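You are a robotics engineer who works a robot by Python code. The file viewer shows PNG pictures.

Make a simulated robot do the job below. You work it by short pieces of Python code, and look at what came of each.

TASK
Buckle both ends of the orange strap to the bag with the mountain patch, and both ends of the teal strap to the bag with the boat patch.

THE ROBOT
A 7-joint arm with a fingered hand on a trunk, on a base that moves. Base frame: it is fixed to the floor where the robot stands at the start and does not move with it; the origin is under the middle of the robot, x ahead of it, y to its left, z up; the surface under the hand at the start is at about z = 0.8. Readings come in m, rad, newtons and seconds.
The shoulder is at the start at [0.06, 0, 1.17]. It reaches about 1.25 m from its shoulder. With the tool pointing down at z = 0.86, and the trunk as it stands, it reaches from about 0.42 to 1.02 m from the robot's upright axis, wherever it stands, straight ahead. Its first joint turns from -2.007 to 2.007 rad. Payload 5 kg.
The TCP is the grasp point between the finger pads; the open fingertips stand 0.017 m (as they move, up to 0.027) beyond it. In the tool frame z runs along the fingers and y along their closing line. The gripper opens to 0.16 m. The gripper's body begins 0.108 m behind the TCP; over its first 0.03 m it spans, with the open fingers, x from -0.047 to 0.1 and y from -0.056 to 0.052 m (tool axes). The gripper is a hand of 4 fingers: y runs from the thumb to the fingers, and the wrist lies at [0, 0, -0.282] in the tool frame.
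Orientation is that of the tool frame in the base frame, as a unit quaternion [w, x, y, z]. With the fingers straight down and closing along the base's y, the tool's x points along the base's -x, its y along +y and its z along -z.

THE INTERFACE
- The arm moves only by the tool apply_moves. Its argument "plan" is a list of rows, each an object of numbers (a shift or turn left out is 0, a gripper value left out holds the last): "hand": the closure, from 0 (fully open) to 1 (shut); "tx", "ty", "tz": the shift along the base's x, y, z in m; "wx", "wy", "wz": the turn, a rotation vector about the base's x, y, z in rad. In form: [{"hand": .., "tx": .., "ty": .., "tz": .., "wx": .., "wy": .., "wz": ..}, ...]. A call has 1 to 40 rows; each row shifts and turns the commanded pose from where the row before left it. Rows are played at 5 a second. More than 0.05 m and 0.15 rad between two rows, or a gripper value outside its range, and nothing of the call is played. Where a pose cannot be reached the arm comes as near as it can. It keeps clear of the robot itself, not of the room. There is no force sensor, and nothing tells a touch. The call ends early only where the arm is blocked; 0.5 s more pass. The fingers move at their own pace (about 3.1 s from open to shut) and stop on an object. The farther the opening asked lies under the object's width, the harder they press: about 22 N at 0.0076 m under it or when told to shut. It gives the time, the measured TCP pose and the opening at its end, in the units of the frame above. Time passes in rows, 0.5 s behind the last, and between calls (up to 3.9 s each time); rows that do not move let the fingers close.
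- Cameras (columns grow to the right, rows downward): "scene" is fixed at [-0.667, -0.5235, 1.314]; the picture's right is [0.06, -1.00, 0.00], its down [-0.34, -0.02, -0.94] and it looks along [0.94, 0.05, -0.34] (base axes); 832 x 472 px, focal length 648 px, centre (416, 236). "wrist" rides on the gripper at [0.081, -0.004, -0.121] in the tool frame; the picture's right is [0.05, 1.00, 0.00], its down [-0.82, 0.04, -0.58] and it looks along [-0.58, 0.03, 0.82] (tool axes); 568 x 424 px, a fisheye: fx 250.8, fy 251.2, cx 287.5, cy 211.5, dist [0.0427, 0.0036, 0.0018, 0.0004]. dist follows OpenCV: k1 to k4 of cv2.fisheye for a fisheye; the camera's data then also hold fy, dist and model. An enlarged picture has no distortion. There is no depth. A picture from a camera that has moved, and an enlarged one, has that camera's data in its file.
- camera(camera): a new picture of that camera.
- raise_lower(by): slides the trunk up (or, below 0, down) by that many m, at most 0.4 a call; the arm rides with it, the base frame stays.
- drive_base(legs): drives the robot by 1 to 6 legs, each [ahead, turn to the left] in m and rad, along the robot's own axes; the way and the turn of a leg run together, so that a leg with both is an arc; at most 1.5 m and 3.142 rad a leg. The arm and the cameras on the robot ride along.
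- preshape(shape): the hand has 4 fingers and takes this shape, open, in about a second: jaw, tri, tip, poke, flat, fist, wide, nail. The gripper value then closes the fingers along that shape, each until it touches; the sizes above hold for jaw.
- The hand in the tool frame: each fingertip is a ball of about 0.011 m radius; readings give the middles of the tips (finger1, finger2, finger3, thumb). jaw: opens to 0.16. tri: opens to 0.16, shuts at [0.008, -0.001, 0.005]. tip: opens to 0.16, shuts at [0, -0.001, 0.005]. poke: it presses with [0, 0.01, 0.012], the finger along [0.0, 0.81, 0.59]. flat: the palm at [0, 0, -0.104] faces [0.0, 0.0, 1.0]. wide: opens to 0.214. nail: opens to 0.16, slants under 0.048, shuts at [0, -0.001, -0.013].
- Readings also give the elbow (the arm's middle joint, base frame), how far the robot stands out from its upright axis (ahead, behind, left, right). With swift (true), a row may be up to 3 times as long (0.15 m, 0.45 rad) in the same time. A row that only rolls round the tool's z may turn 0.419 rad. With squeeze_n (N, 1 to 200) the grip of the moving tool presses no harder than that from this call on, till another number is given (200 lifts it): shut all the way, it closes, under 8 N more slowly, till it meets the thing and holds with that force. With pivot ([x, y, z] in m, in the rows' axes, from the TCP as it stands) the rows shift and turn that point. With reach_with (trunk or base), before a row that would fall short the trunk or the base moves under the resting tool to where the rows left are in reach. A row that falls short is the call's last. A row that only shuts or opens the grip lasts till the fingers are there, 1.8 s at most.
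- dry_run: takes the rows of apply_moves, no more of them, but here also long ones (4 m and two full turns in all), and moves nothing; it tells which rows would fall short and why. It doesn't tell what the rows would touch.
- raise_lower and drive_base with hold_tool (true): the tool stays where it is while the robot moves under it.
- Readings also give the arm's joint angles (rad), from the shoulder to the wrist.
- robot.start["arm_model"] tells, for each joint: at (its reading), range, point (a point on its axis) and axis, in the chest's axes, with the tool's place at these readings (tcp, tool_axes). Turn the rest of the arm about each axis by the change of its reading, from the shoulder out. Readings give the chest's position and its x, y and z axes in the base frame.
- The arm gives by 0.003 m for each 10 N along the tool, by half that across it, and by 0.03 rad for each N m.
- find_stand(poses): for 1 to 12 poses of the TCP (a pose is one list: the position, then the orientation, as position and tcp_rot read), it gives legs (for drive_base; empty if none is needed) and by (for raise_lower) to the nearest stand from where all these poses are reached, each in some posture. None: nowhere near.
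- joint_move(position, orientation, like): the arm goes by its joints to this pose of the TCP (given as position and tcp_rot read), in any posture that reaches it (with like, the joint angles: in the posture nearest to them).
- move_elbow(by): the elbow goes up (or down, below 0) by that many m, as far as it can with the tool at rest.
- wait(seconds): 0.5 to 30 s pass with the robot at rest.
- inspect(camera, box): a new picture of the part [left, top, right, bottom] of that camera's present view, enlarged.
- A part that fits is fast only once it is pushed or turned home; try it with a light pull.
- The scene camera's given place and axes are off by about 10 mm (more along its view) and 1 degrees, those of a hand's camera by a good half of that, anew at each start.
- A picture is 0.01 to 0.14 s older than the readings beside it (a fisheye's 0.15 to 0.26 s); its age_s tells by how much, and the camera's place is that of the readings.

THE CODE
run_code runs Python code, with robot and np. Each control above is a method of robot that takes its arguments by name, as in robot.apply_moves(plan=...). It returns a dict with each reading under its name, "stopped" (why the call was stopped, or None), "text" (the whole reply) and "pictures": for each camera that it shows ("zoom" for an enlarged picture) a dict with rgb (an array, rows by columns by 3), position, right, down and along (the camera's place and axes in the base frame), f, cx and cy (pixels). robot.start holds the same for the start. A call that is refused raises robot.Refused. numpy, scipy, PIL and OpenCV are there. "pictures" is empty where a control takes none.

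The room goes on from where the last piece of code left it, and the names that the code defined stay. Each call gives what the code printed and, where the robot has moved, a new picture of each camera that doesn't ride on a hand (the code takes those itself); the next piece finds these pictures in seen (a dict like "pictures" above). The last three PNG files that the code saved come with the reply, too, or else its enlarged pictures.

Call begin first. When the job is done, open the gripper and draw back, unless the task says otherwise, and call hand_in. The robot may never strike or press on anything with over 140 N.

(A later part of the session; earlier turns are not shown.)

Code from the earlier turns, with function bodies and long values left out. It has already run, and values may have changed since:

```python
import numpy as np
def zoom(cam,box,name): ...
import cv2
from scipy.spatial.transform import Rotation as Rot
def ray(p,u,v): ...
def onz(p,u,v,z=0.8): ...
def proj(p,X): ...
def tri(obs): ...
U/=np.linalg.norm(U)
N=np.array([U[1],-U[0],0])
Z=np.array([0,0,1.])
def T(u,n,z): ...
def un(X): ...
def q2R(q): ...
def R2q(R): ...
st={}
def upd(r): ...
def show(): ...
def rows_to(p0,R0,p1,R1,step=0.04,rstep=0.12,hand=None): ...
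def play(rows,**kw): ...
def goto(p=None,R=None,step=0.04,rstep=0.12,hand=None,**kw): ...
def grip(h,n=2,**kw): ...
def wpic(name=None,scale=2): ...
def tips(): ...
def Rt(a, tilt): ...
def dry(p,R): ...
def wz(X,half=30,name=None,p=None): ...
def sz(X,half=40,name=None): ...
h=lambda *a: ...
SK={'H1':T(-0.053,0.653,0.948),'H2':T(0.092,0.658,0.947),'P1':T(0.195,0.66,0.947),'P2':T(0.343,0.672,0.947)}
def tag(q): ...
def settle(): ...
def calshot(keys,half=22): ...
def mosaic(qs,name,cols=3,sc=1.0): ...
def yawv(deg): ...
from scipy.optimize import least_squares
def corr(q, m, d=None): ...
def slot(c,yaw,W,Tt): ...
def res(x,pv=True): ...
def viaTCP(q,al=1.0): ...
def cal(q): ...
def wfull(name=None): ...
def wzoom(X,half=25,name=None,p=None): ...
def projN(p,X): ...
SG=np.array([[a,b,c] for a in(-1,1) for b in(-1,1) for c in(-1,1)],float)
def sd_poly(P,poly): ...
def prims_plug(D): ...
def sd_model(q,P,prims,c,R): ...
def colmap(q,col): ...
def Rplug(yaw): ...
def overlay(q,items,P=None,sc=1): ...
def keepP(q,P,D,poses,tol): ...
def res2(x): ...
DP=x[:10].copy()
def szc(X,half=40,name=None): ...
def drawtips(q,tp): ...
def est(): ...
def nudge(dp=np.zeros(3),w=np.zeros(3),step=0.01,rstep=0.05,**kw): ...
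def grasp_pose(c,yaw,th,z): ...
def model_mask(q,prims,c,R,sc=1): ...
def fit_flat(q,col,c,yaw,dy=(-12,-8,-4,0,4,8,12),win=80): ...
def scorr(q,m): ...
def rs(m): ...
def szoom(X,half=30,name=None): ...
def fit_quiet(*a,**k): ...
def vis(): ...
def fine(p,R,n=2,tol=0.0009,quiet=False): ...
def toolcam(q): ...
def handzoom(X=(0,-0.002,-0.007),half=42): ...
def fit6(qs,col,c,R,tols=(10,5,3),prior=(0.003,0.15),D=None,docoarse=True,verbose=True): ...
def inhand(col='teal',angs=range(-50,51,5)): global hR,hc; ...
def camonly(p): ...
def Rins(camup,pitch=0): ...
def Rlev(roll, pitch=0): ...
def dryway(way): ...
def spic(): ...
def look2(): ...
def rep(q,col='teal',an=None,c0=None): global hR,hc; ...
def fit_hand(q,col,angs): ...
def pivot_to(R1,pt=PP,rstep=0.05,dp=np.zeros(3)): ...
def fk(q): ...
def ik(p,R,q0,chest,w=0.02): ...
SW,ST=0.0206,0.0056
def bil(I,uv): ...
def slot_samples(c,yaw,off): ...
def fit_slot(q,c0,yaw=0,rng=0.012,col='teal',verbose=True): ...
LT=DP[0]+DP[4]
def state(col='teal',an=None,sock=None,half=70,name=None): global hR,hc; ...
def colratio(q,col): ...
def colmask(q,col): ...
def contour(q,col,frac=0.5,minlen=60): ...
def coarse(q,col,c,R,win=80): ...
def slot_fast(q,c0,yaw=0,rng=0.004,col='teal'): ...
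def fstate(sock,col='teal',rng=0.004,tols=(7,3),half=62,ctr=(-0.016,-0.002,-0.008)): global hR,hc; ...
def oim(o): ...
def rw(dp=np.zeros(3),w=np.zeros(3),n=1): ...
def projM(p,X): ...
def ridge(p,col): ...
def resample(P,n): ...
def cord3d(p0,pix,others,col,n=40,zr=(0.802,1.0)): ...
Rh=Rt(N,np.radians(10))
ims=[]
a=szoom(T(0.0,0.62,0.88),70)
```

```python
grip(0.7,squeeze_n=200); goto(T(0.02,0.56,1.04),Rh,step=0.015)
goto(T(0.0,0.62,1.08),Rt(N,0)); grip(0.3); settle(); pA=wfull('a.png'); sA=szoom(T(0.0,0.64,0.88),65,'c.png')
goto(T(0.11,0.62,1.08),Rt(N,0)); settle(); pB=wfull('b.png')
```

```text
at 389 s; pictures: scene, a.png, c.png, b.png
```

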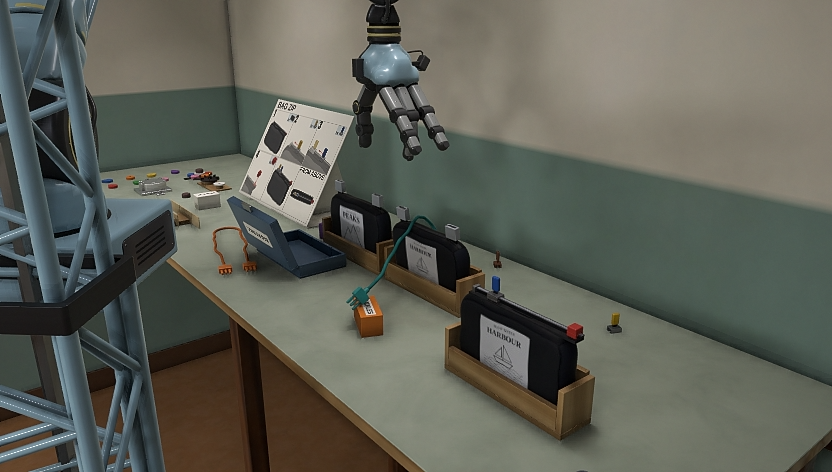

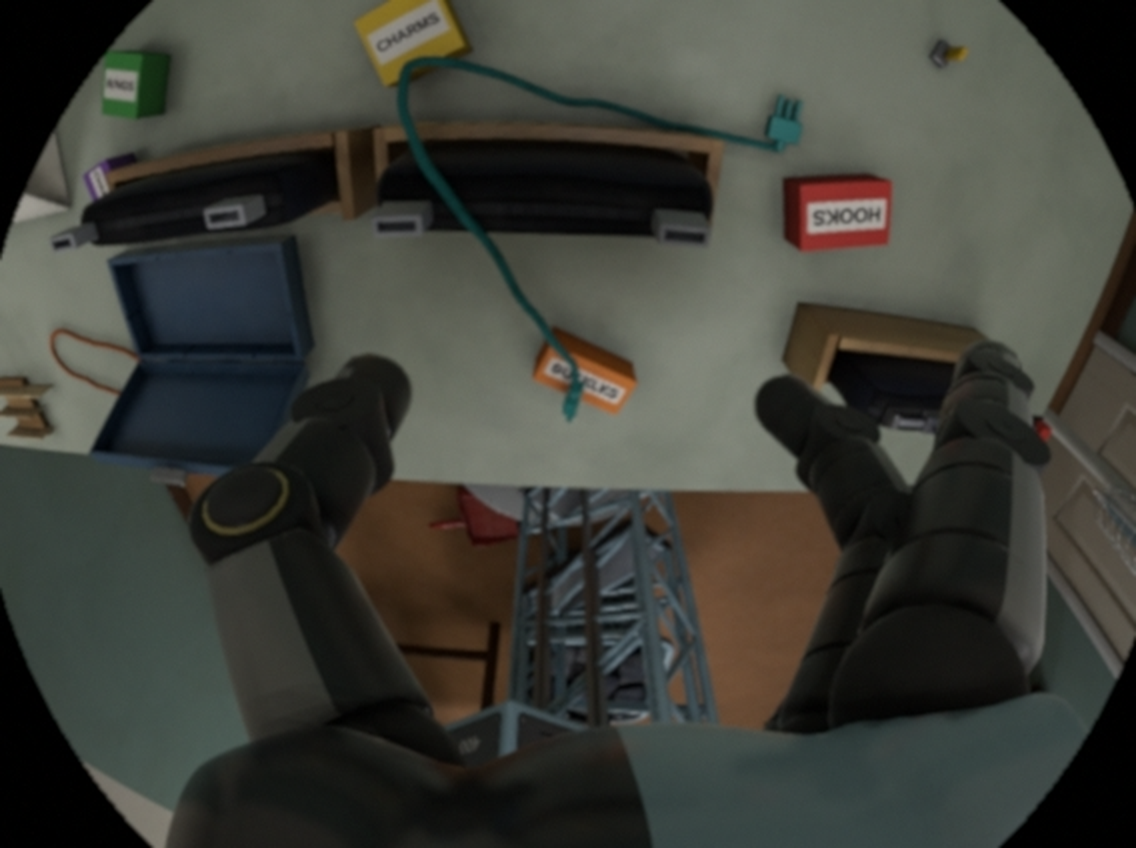

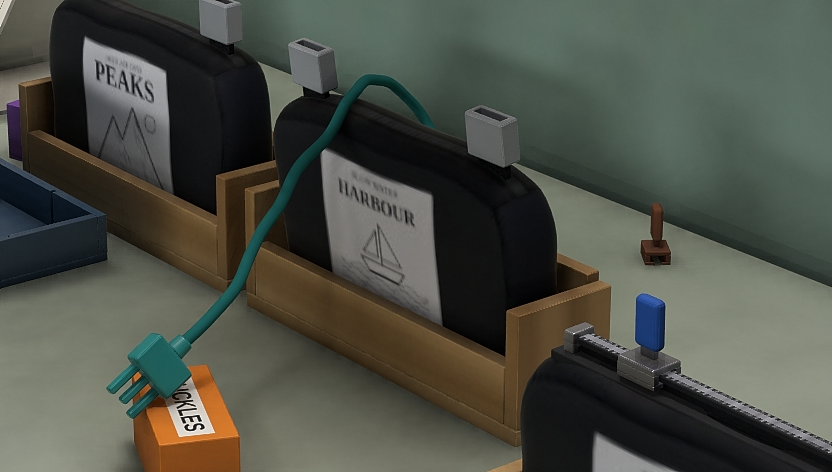

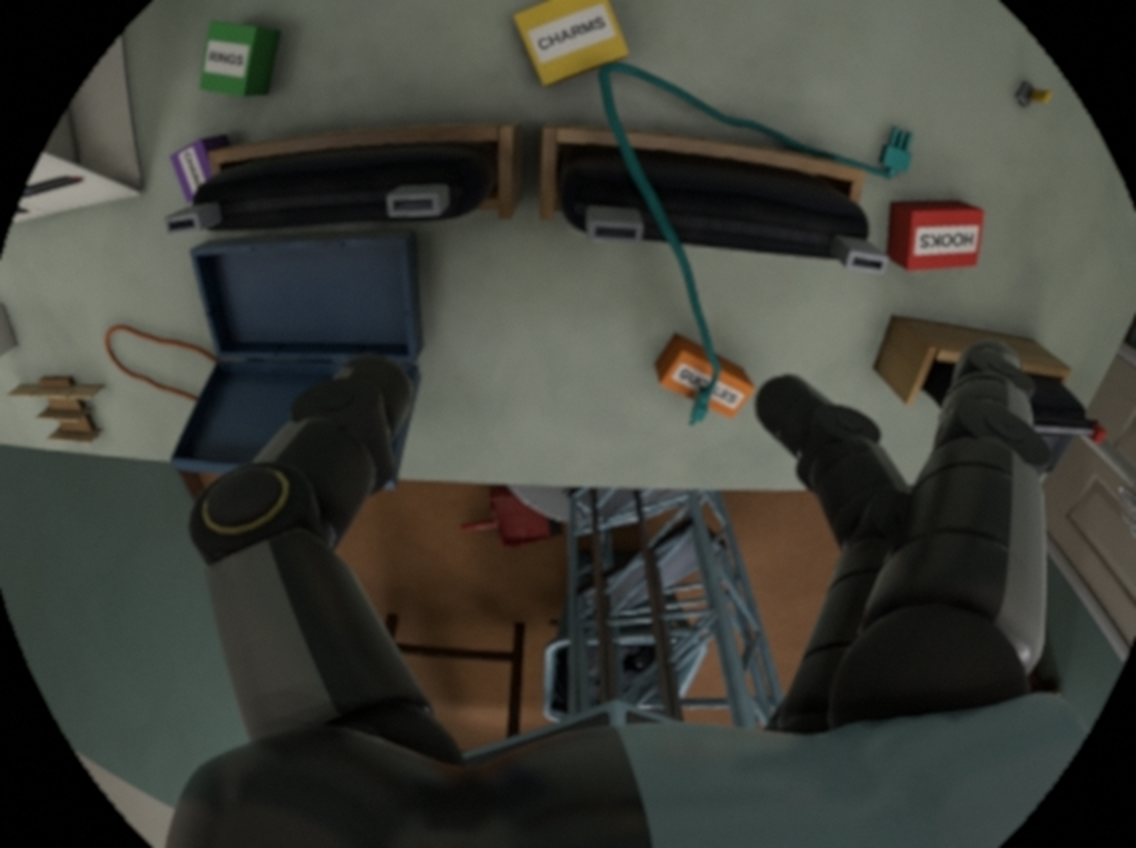

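```python
pix=np.array([(578,378),(566,355),(545,330),(518,292),(497,255),(470,222),(440,185),(417,150),(404,110),(404,80),(418,64),(450,64),(500,75),(540,92),(570,102),(600,104),(660,121),(720,136),(775,146)])/2
C_,s,co=cord3d(pA,pix,[sA,pB],'teal',n=60)
for i in range(0,60,2): print('%.3f'%s[i],un(C_[i]),'%.1f'%co[i])
print(s[-1])
```

```text
0.000 [-0.0047  0.5102  0.872 ] 1.6
0.035 [0.0052 0.5384 0.89  ] -1.6
0.060 [0.0167 0.5578 0.9   ] -4.0
0.085 [0.0268 0.5766 0.912 ] -3.0
0.102 [0.0353 0.5918 0.916 ] -4.5
0.121 [0.0419 0.6077 0.922 ] -4.5
0.136 [0.0491 0.6212 0.924 ] -4.6
0.153 [0.0568 0.6341 0.93  ] -5.2
0.166 [0.0656 0.6448 0.93  ] -6.0
0.181 [0.0735 0.6561 0.932 ] -6.0
0.194 [0.0814 0.6671 0.932 ] -5.6
0.208 [0.0876 0.6789 0.934 ] -5.6
0.222 [0.0933 0.6912 0.93  ] -4.2
0.237 [0.0979 0.7044 0.924 ] -4.3
0.256 [0.1006 0.7183 0.912 ] -4.6
0.274 [0.0945 0.7283 0.898 ] -3.5
0.290 [0.082  0.7278 0.89  ] 3.3
0.309 [0.0701 0.7256 0.876 ] 3.5
0.328 [0.0572 0.7226 0.862 ] 3.1
0.345 [0.043  0.7172 0.856 ] 3.1
0.361 [0.0283 0.7107 0.856 ] 3.6
0.377 [0.013 0.706 0.852] 3.7
0.405 [-0.004   0.7056  0.83  ] 3.4
0.425 [-0.0219  0.7045  0.822 ] 3.5
0.445 [-0.0401  0.7007  0.816 ] 2.9
0.467 [-0.0593  0.6963  0.808 ] 3.1
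0.486 [-0.0767  0.6934  0.814 ] 5.8
0.516 [-0.0902  0.6923  0.834 ] 6.0
0.537 [-0.1055  0.6918  0.844 ] 2.1
0.554 [-0.1218  0.6917  0.85  ] -5.7
0.5723213191281497
at 389 s; pictures: none, as the robot has not moved
```

```python
Rh=Rt(yawv(80),np.radians(-15))
pb=T(0.098,0.708,0.903); ph=pb-Rh@np.array([0,-0.001,0.005])
grip(0.76)
goto(ph-Rh[:,2]*0.12,Rh); goto(ph-Rh[:,2]*0.04,Rh,step=0.015); settle(); show(); a=wzoom(pb,75)
goto(ph,Rh,step=0.01); settle(); b=wzoom(pb,75)
grip(1.0,n=3,squeeze_n=4); settle(); print(st['r']['gripper_width']); c=wzoom(pb,75)
mosaic([a,b,c],'a.png'); szoom(pb,45,'b.png')
```

```text
goto err [-0.0043 -0.0014  0.0015] 0.00915687634296378
t 395.2 pos [ 0.5549 -0.4679  0.9457] un [0.0993 0.719  0.9457] w 0.0385 q [0.136, 1.072, -1.042, 1.525, 0.815, 1.337, 0.899] elb [0.499, -0.0962, 1.3897]
0.0
at 400 s; pictures: scene, a.png, b.png
```

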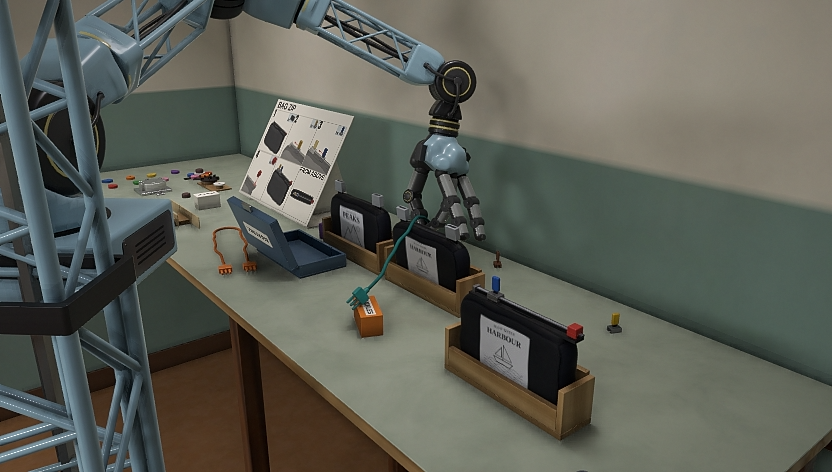

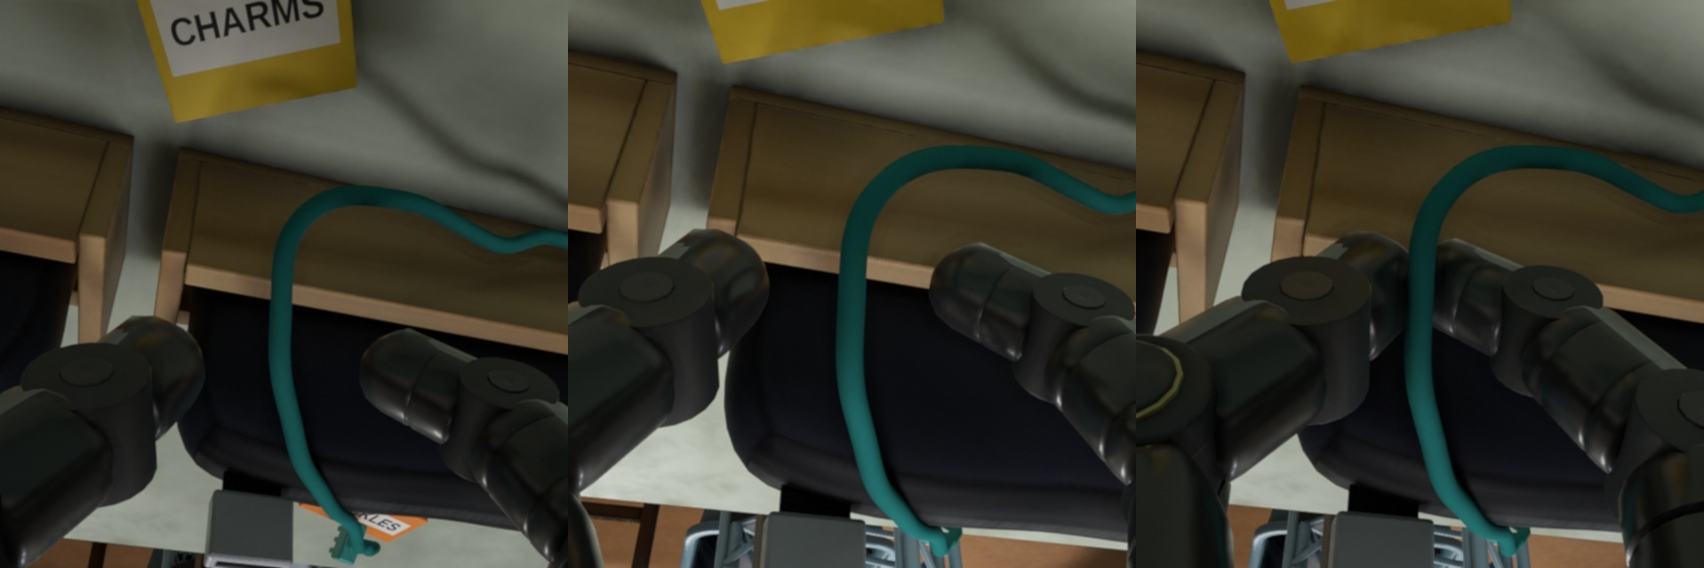

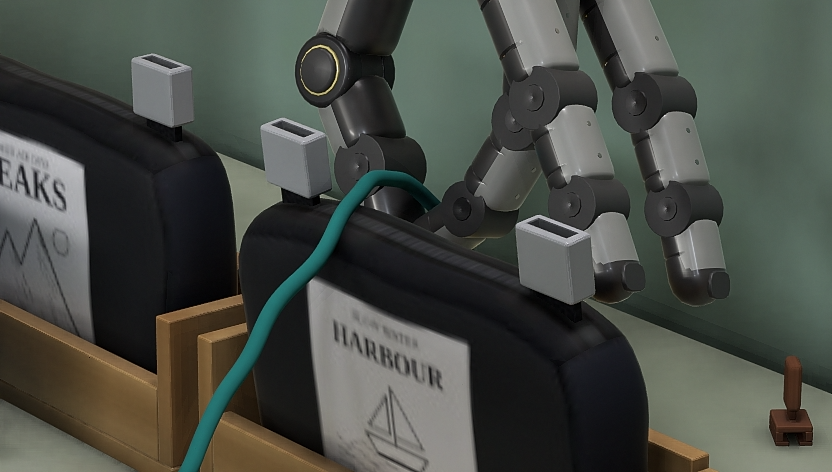

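```python
Rh0=Rt(yawv(85),0)
ims=[]
for w_ in[T(0.085,0.705,0.96),T(0.04,0.67,1.04),T(0.02,0.66,1.14)]:
    goto(w_,Rh0,step=0.008); settle(); ims.append(szoom(T(0.0,0.64,0.95),100))
mosaic(ims,'a.png',cols=1); wfull('b.png')
```

```text
at 410 s; pictures: scene, a.png, b.png
```

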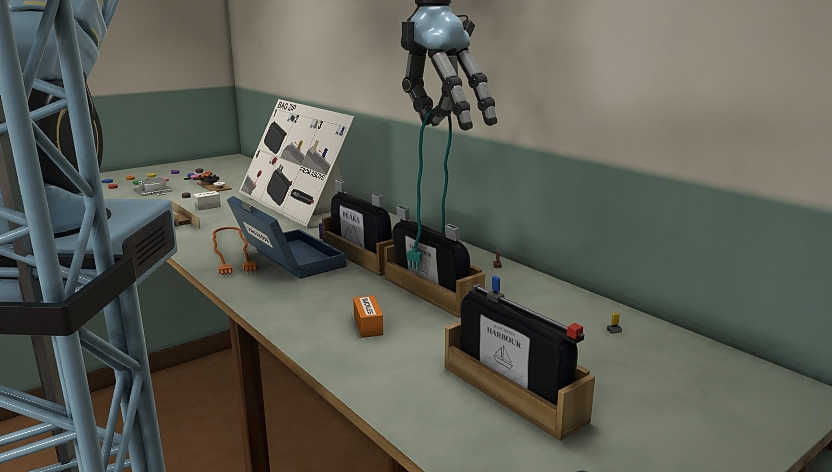

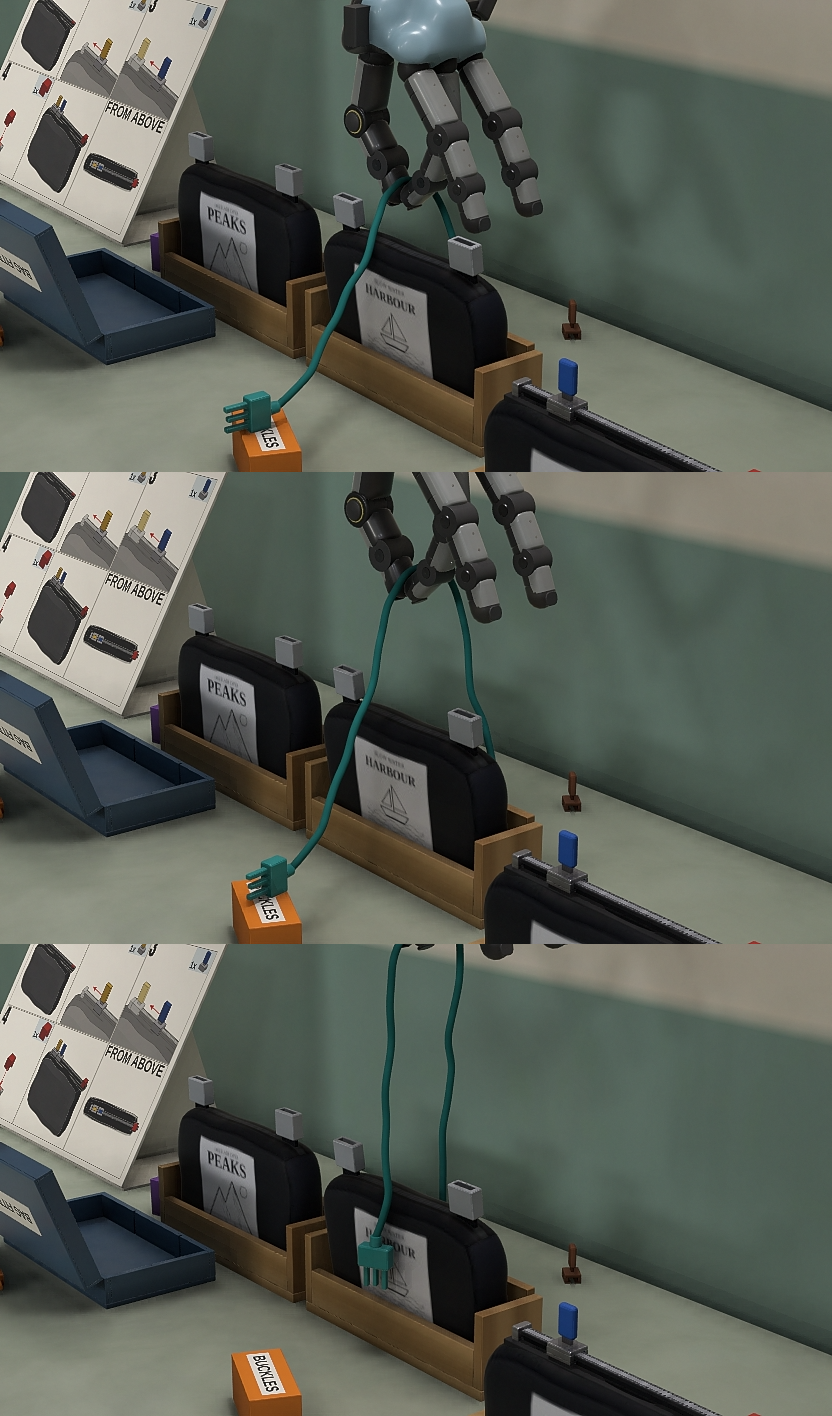

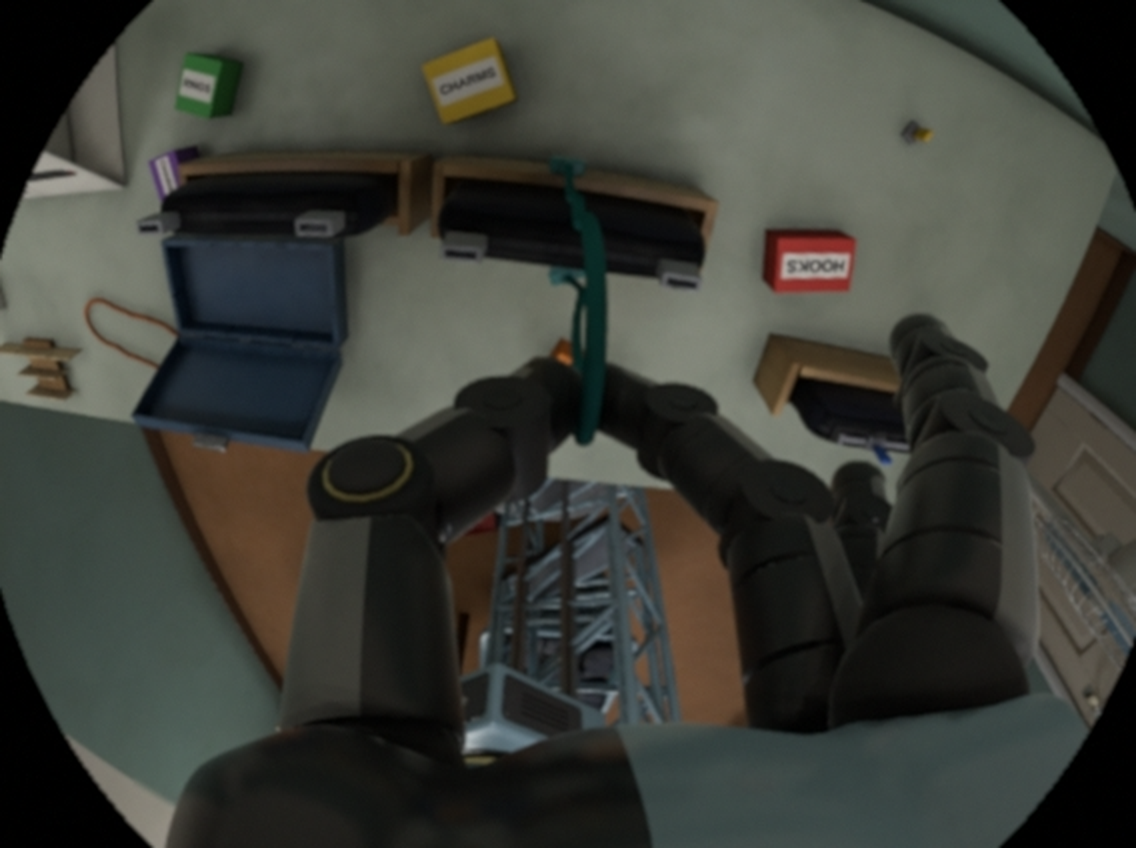

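```python
def smooth(dp,w=np.zeros(3),n=None,vmax=0.008,**kw):
    dp=np.array(dp,float); w=np.array(w,float)
    n=n or int(max(5,np.ceil(max(np.linalg.norm(dp)/vmax,np.linalg.norm(w)/0.05)*1.6)))
    s=(1-np.cos(np.linspace(0,np.pi,n+1)))/2; rows=[]
    for d in np.diff(s): rows+=rw(dp*d,w*d)
    return play(rows,**kw)
smooth(Z*0.17,vmax=0.012); show()
ims=[]
for i in range(4):
    ims.append(szoom(T(0.02,0.655,1.0),42)); settle()
mosaic(ims,'a.png',cols=2); wfull('b.png'); wzoom(T(0.02,0.655,0.98),45,'c.png')
```

```text
t 414.8 pos [ 0.4564 -0.4764  1.3111] un [0.0204 0.6594 1.3111] w 0.0 q [-0.061, 0.607, -1.452, 1.543, 0.607, 1.524, 0.927] elb [0.3532, -0.027, 1.5775]
at 417 s; pictures: scene, a.png, b.png, c.png
```

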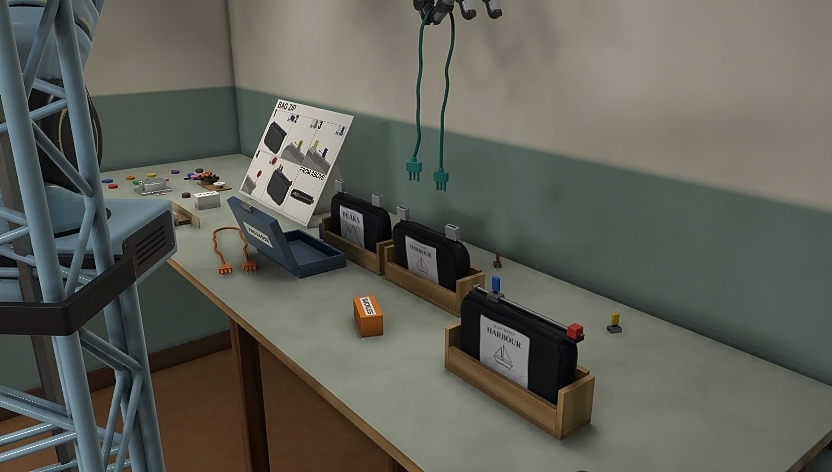

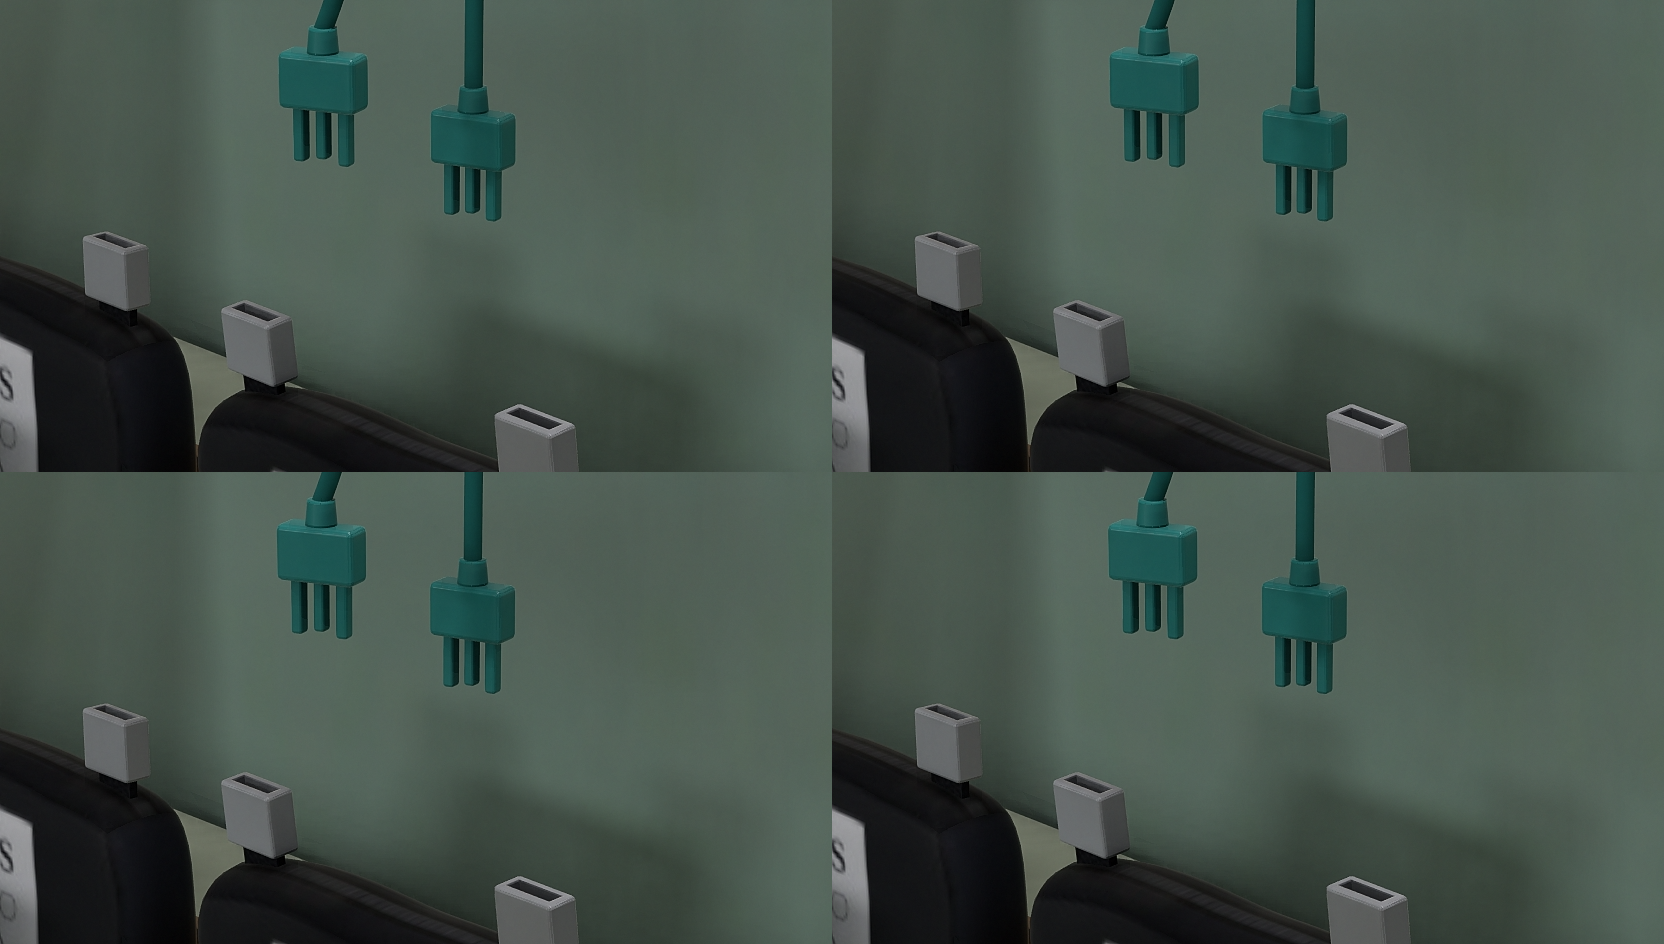

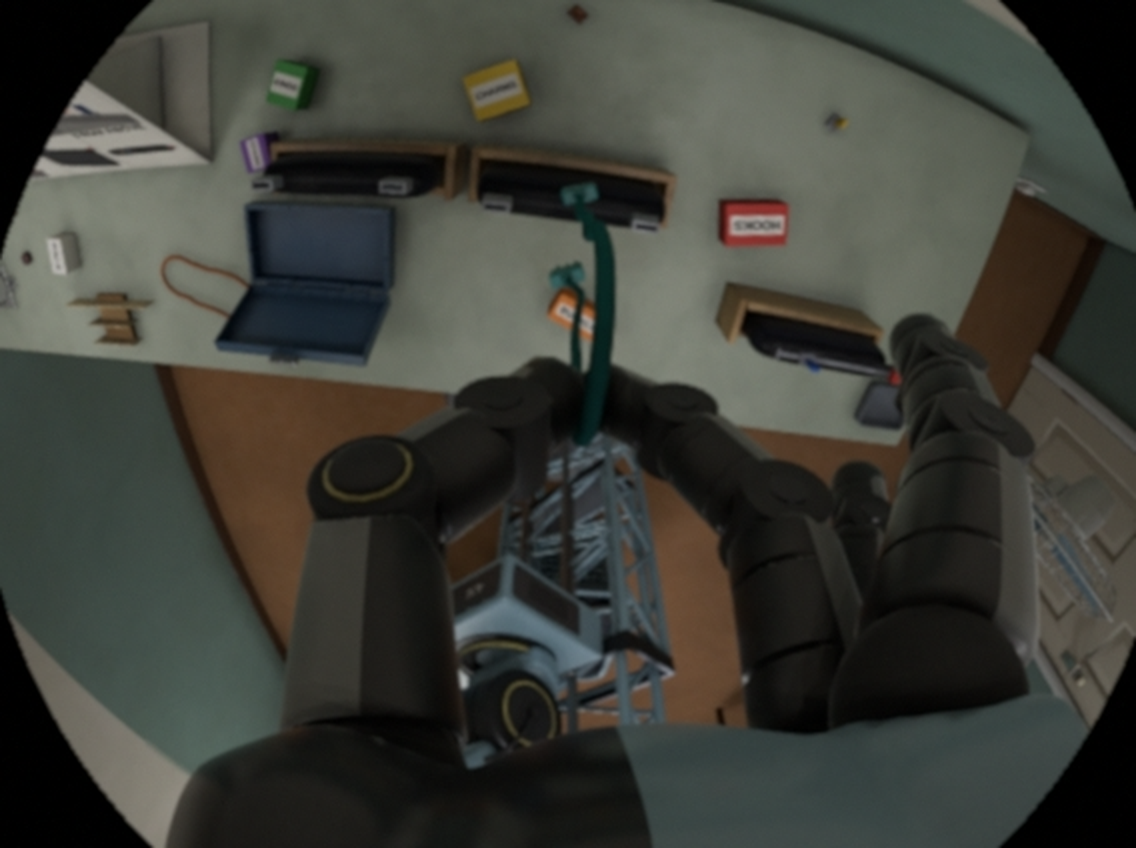

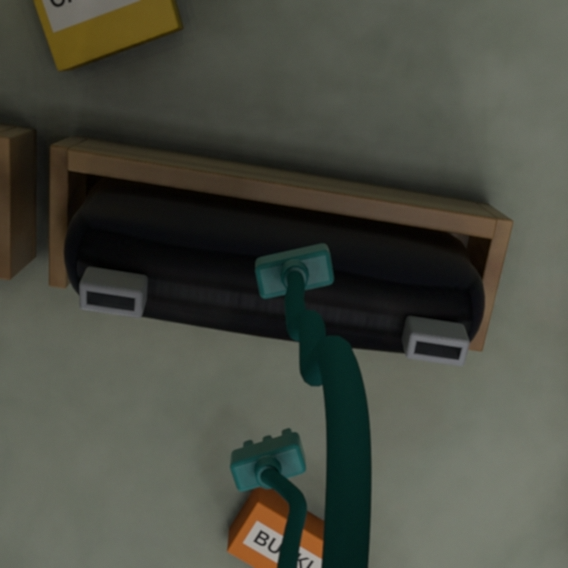

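```python
def Rhang(yaw,tu=0,tn=0):
    w=yawv(yaw); R=np.column_stack([-Z,w,np.cross(-Z,w)])
    return Rot.from_rotvec(U*tu+N*tn).as_matrix()@R
def keepV(q,P,c,R,tol):
    s=sd_model(q,P,prims_plug(DP),c,R)
    V_=SG*np.array([0.05,0.005,0.005])+np.array([-DP[0]-0.0505,0,0])
    s2=sd_model(q,P,[(V_,0)],c,R)
    return P[(np.abs(s)<tol)&(s2>1)]
def fit_hang(qs,col,c,yaw,tilt=(0,0),tols=(8,4,2.5),tprior=0.02,search=True):
    if search:
        obs=[]
        for q in qs:
            best=max([(*coarse(q,col,c,Rhang(yaw+d),35)[::-1],d) for d in(-12,0,12)],key=lambda t:t[0]); uv=projN(q,c)[0][0]+best[1]; obs.append((q,*uv))
        c=tri(obs)[0]; yaw=yaw+best[2]
    Ps=[contour(q,col,minlen=30) for q in qs]; x=np.r_[0,0,0,yaw,tilt]; pr=prims_plug(DP)
    pose=lambda x:(c+x[:3],Rhang(x[3],x[4],x[5]))
    for tol in tols:
        Ks=[keepV(q,P,*pose(x),tol) for q,P in zip(qs,Ps)]
        f=lambda x: np.r_[np.concatenate([sd_model(q,K,pr,*pose(x)) for q,K in zip(qs,Ks)]),x[4:]/tprior]
        so=least_squares(f,x,x_scale=[1e-3]*3+[2,0.02,0.02],loss='cauchy',f_scale=0.8,max_nfev=15); x=so.x
    c2,R2=pose(x)
    return dict(c=c2,R=R2,yaw=x[3],tilt=x[4:],tip=c2+R2[:,0]*LT,mad=np.median(np.abs(so.fun)),Ks=Ks,qs=qs)
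def him(h,slots=(),sc=1):
    out=[]
    for q,K in zip(h['qs'],h['Ks']):
        im=overlay(q,[(prims_plug(DP),h['c'],h['R'])],K)
        for c in slots:
            pts=projN(q,np.array(slot(c,0,SW,ST)))[0]; cv2.polylines(im,[np.round((pts-0.5)*16).astype(np.int32)],True,(255,0,0),1,cv2.LINE_AA,4)
        out.append(im)
    return out
def slot2(qw,qs_,c0,col,rng=0.004):
    a,ya,s1=slot_fast(qw,c0,0,rng,col); b,yb,s2=slot_fast(qs_,a,0,0.006,col)
    X,e=tri([(qw,*projN(qw,a)[0][0]),(qs_,*projN(qs_,b)[0][0])]); return X,e,ya,(s1,s2)
smooth(np.zeros(3),-Z*np.radians(22),n=12); upd(robot.wait(seconds=2)); show()
qw=wzoom(T(0.02,0.655,0.98),42); qs_=szoom(T(0.02,0.655,0.99),42)
for k in('H1','H2'):
    X,e,ya,s_=slot2(qw,qs_,SK[k]-N*0.014,'teal',0.006); print(k,un(X),e,ya,s_); SK[k+'n']=X
mosaic([qw,qs_],'a.png')
```

```text
t 421.8 pos [ 0.4547 -0.4765  1.3121] un [0.0191 0.6584 1.3121] w 0.0 q [-0.077, 0.674, -1.543, 1.546, 0.677, 1.564, 1.244] elb [0.3759, -0.0172, 1.557]
H1 [-0.0506  0.6432  0.9579] [0.0006, 0.0006] 0 (np.float32(0.7987555), np.float32(0.73470885))
H2 [0.093  0.644  0.9585] [0.0006, 0.0006] 0 (np.float32(0.79403794), np.float32(0.6080304))
at 422 s; pictures: scene, a.png
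```

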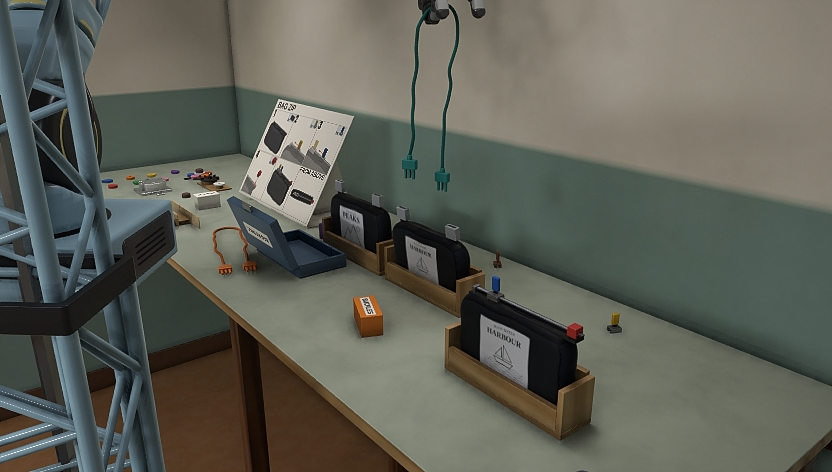

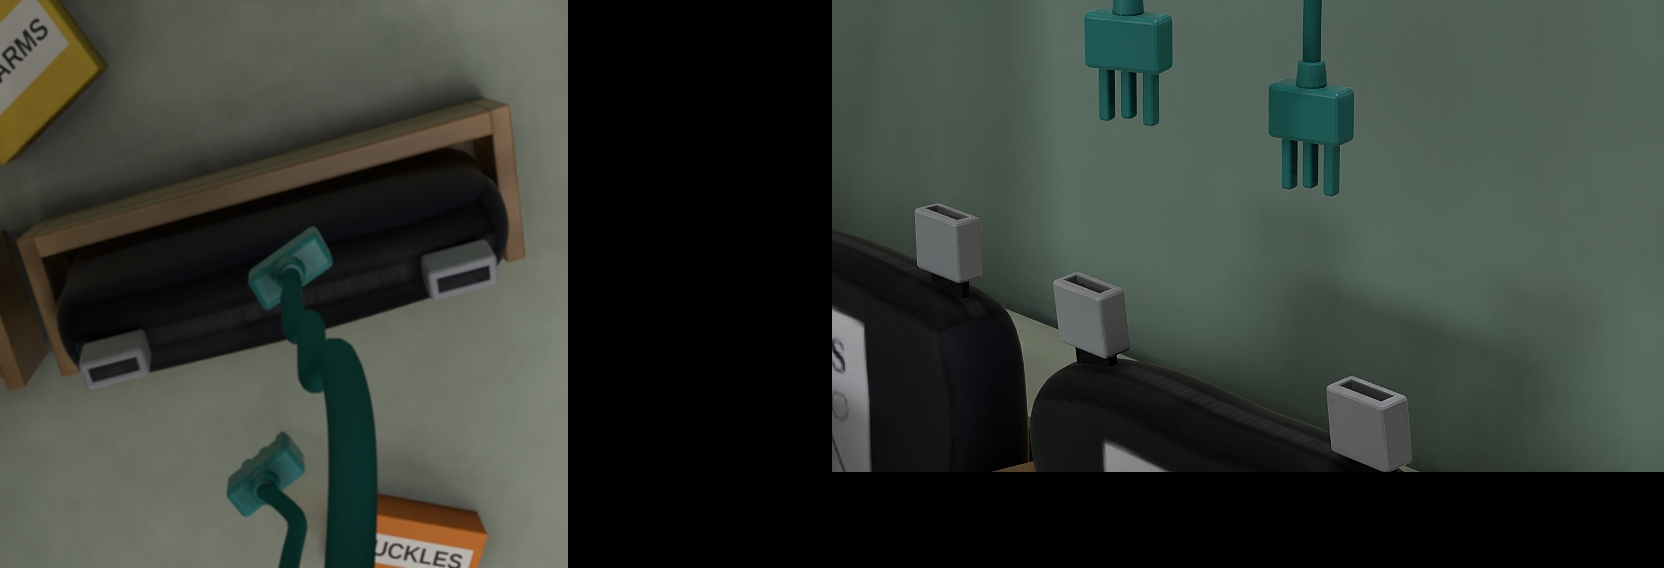

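```python
cA=tri([(qw,291,268),(qs_,1311-832,113)])[0]; cB=tri([(qw,266,476),(qs_,1128-832,42)])[0]
hA=fit_hang([qw,qs_],'teal',cA,-22); hB=fit_hang([qw,qs_],'teal',cB,-25)
for h in(hA,hB): print(un(h['tip']),'off',un(h['tip']-st['p']),'yaw %.1f'%h['yaw'],np.degrees(h['tilt']),h['mad'])
mosaic(him(hA,[SK['H1n'],SK['H2n']])+him(hB),'a.png',cols=2)
```

```text
[0.0111 0.6735 1.0033] off [-0.008   0.0151 -0.3088] yaw -20.0 [ 1.2429 -1.1574] 0.372104485574706
[0.0354 0.6182 1.0305] off [ 0.0163 -0.0402 -0.2816] yaw -25.5 [-0.1785 -0.2252] 0.4086890143610491
at 422 s; pictures: a.png
```

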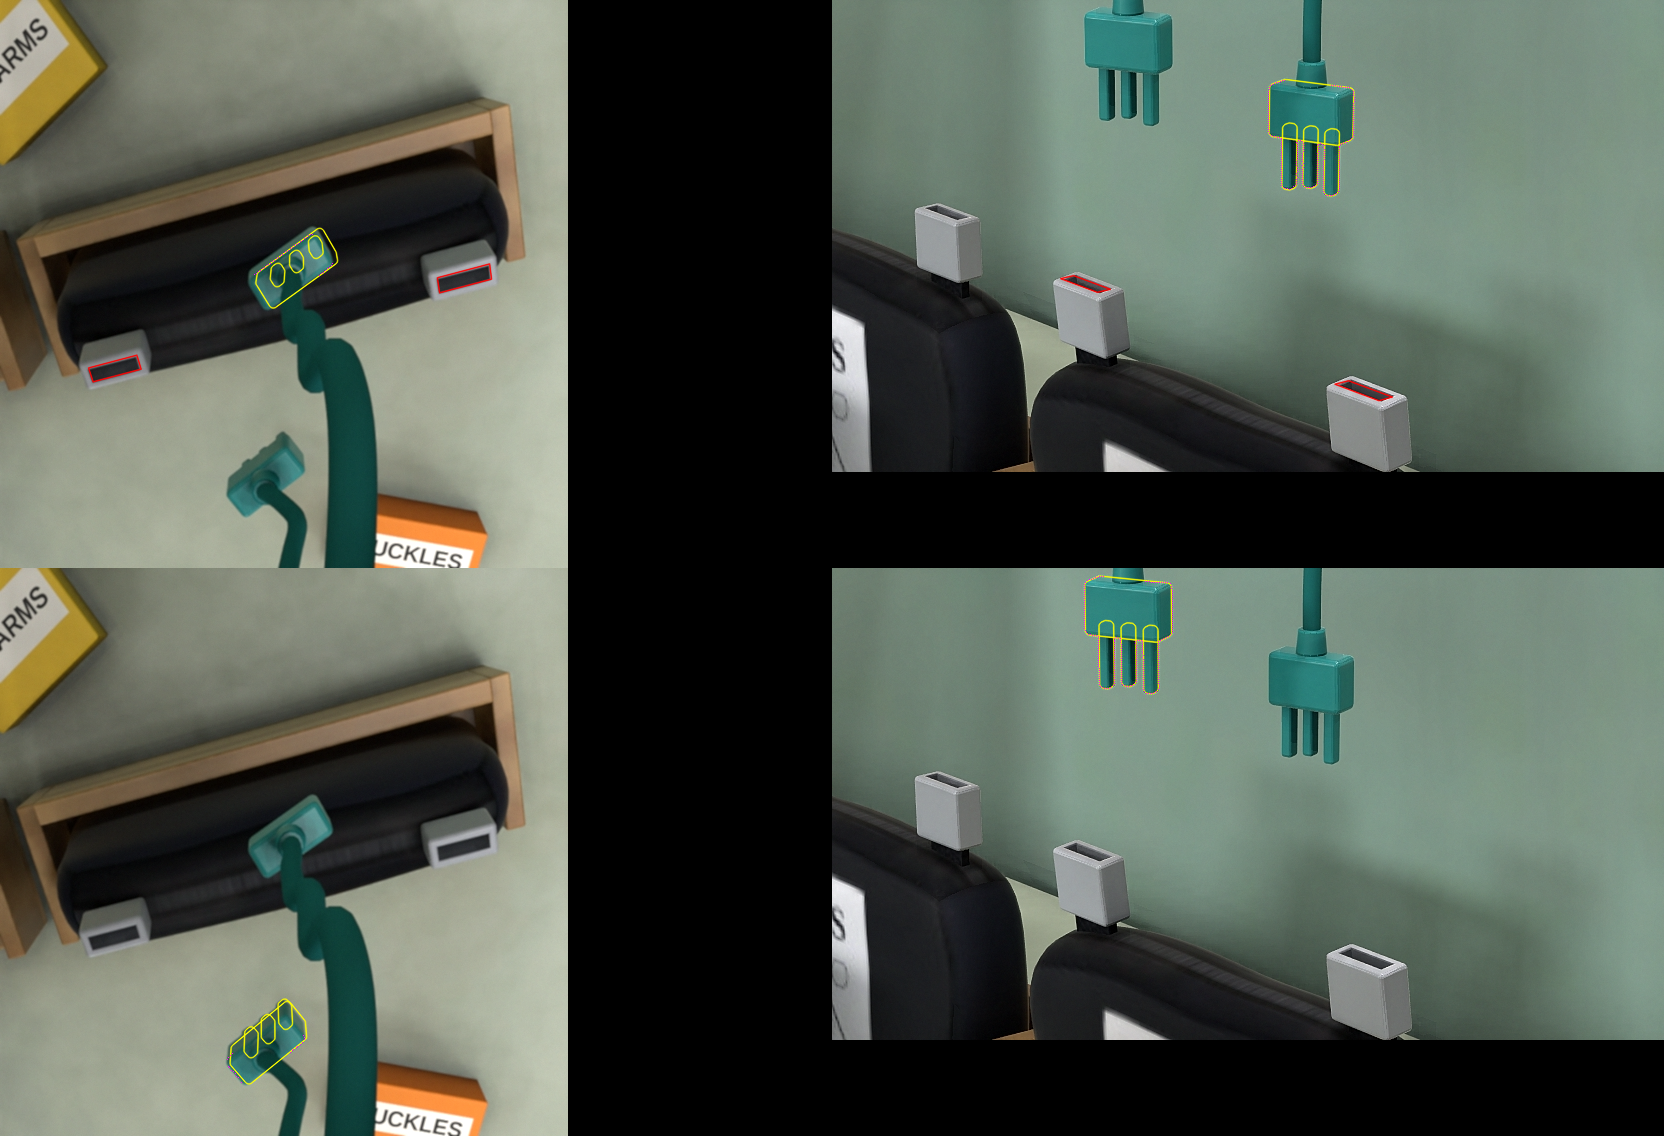

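```python
def keepV(q,P,c,R,tol):
    s=sd_model(q,P,prims_plug(DP),c,R); k=np.abs(s)<tol
    if abs((c-q['position'])[2])/np.linalg.norm(c-q['position'])<0.8:
        V_=SG*np.array([0.05,0.005,0.005])+np.array([-DP[0]-0.0505,0,0]); k&=sd_model(q,P,[(V_,0)],c,R)>1
    return P[k]
def onray(q,X):
    o,d=ray(q,*projN(q,X)[0][0]); return o,d
def sockref(qw,qs_,c0,col,rng=0.004):
    a,ya,s1=slot_fast(qw,c0,0,rng,col); b,yb,s2=slot_fast(qs_,a,0,0.006,col)
    X,e=tri([(qw,*projN(qw,a)[0][0]),(qs_,*projN(qs_,b)[0][0])]); o,d=onray(qs_,b); return o+d*((X-o)@d)
REF={k:sockref(qw,qs_,SK[k+'n'],'teal') for k in('H1','H2')}; print({k:un(v) for k,v in REF.items()})
def fixcam(qw,key,col):
    a,ya,s1=slot_fast(qw,REF[key],0,0.003,col); o=dict(qw); o['position']=qw['position']+(REF[key]-a); return o,(REF[key]-a),s1
def meas(h,key,other,col='teal',search=True,verbose=True):
    mid=(REF[key]+REF[other])/2
    qw=wzoom(mid+Z*0.01,44); qs_=szoom(h['c']*0.5+REF[key]*0.5,36)
    qw,dd,s1=fixcam(qw,other,col)
    h2=fit_hang([qw,qs_],col,h['c'],h['yaw'],search=search,tprior=0.004)
    h2['d']=un(h2['tip']-REF[key]); h2['tcp']=st['p'].copy()
    if verbose: print('t %.0f tip-%s %s yaw %.1f tilt %s mad %.2f camfix %s (%.2f)'%(st['r']['time'],key,np.round(h2['d']*1000,1),h2['yaw'],np.round(np.degrees(h2['tilt']),1),h2['mad'],np.round(un(dd)*1000,1),s1))
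    return h2
def shift(h,d): h=dict(h); h['c']=h['c']+d; h['tip']=h['tip']+d; return h
p0=st['p'].copy(); rz=Rot.from_rotvec(-Z*np.radians(73))
smooth(np.zeros(3),-Z*np.radians(73),n=30)
hA=shift(hA,rz.apply(hA['c']-p0)+p0-hA['c']); hB=shift(hB,rz.apply(hB['c']-p0)+p0-hB['c'])
d=REF['H1']+N*0.022+Z*0.012-hA['tip']; smooth(d); hA=shift(hA,d); hB=shift(hB,d); upd(robot.wait(seconds=1.5)); show()
hA=meas(hA,'H1','H2'); mosaic(him(hA,REF.values()),'a.png')
```

```text
{'H1': array([-0.051 ,  0.6437,  0.9578]), 'H2': array([0.0925, 0.6445, 0.9583])}
t 433.0 pos [ 0.4239 -0.5197  1.2776] un [-0.0327  0.6699  1.2776] w 0.0 q [0.049, 0.925, -1.723, 1.56, 0.915, 1.686, 2.272] elb [0.4532, -0.0627, 1.4752]
t 433 tip-H1 [ 1.6 20.9 11.8] yaw -18.6 tilt [ 2.9 -1.7] mad 0.49 camfix [-2.7 -0.6  0. ] (0.31)
at 433 s; pictures: scene, a.png
```

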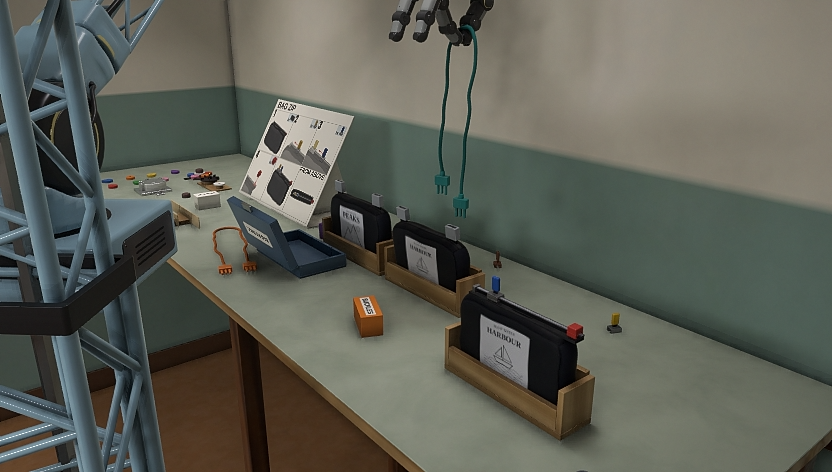

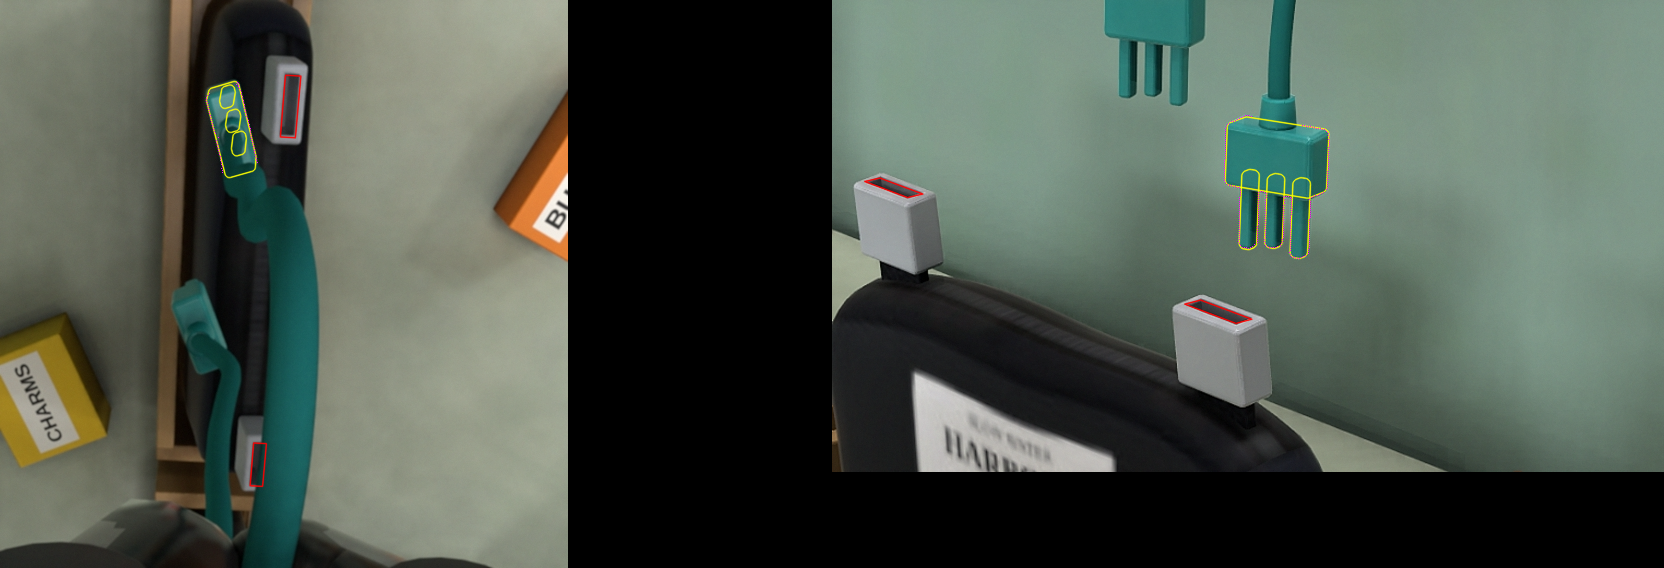

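```python
HP=np.array([0,-0.001,0.0])
p0=st['p'].copy(); R1=Rt(yawv(150),np.radians(-20)); w=Rot.from_matrix(R1@st['R'].T).as_rotvec()
smooth(N*0.0,w,n=20); upd(robot.wait(seconds=1.5)); show()
rz=Rot.from_rotvec(Z*np.radians(30)); hA=shift(hA,rz.apply(hA['c']-p0)+p0-hA['c'])
hA=meas(hA,'H1','H2'); ims=him(hA,REF.values())
d=REF['H1']+N*0.017-Z*0.010-hA['tip']; smooth(d-Z*(d@Z)); smooth(Z*(d@Z)); hA=shift(hA,d); settle()
hA=meas(hA,'H1','H2'); ims+=him(hA,REF.values())
smooth(-N*0.022,n=12); upd(robot.wait(seconds=2))
hA=meas(shift(hA,-N*0.008),'H1','H2'); ims+=him(hA,REF.values())
mosaic(ims,'a.png',cols=2)
```

```text
t 439.0 pos [ 0.4243 -0.5188  1.2779] un [-0.0318  0.6695  1.2779] w 0.0 q [0.344, 0.7, -1.243, 1.401, 0.777, 1.831, 1.913] elb [0.3596, -0.1471, 1.5411]
t 439 tip-H1 [ 3.3 27.7 10.3] yaw -17.3 tilt [ 0.3 -0.6] mad 0.42 camfix [-2.3  0.2  0. ] (0.79)
t 443 tip-H1 [  0.6  18.9 -10. ] yaw -17.0 tilt [ 0.8 -1.2] mad 0.48 camfix [-2.3  0.   0. ] (0.77)
t 447 tip-H1 [  0.3   9.7 -10.2] yaw -1.5 tilt [-6.  -0.6] mad 0.28 camfix [-2.8  0.7  0. ] (0.77)
at 447 s; pictures: scene, a.png
```

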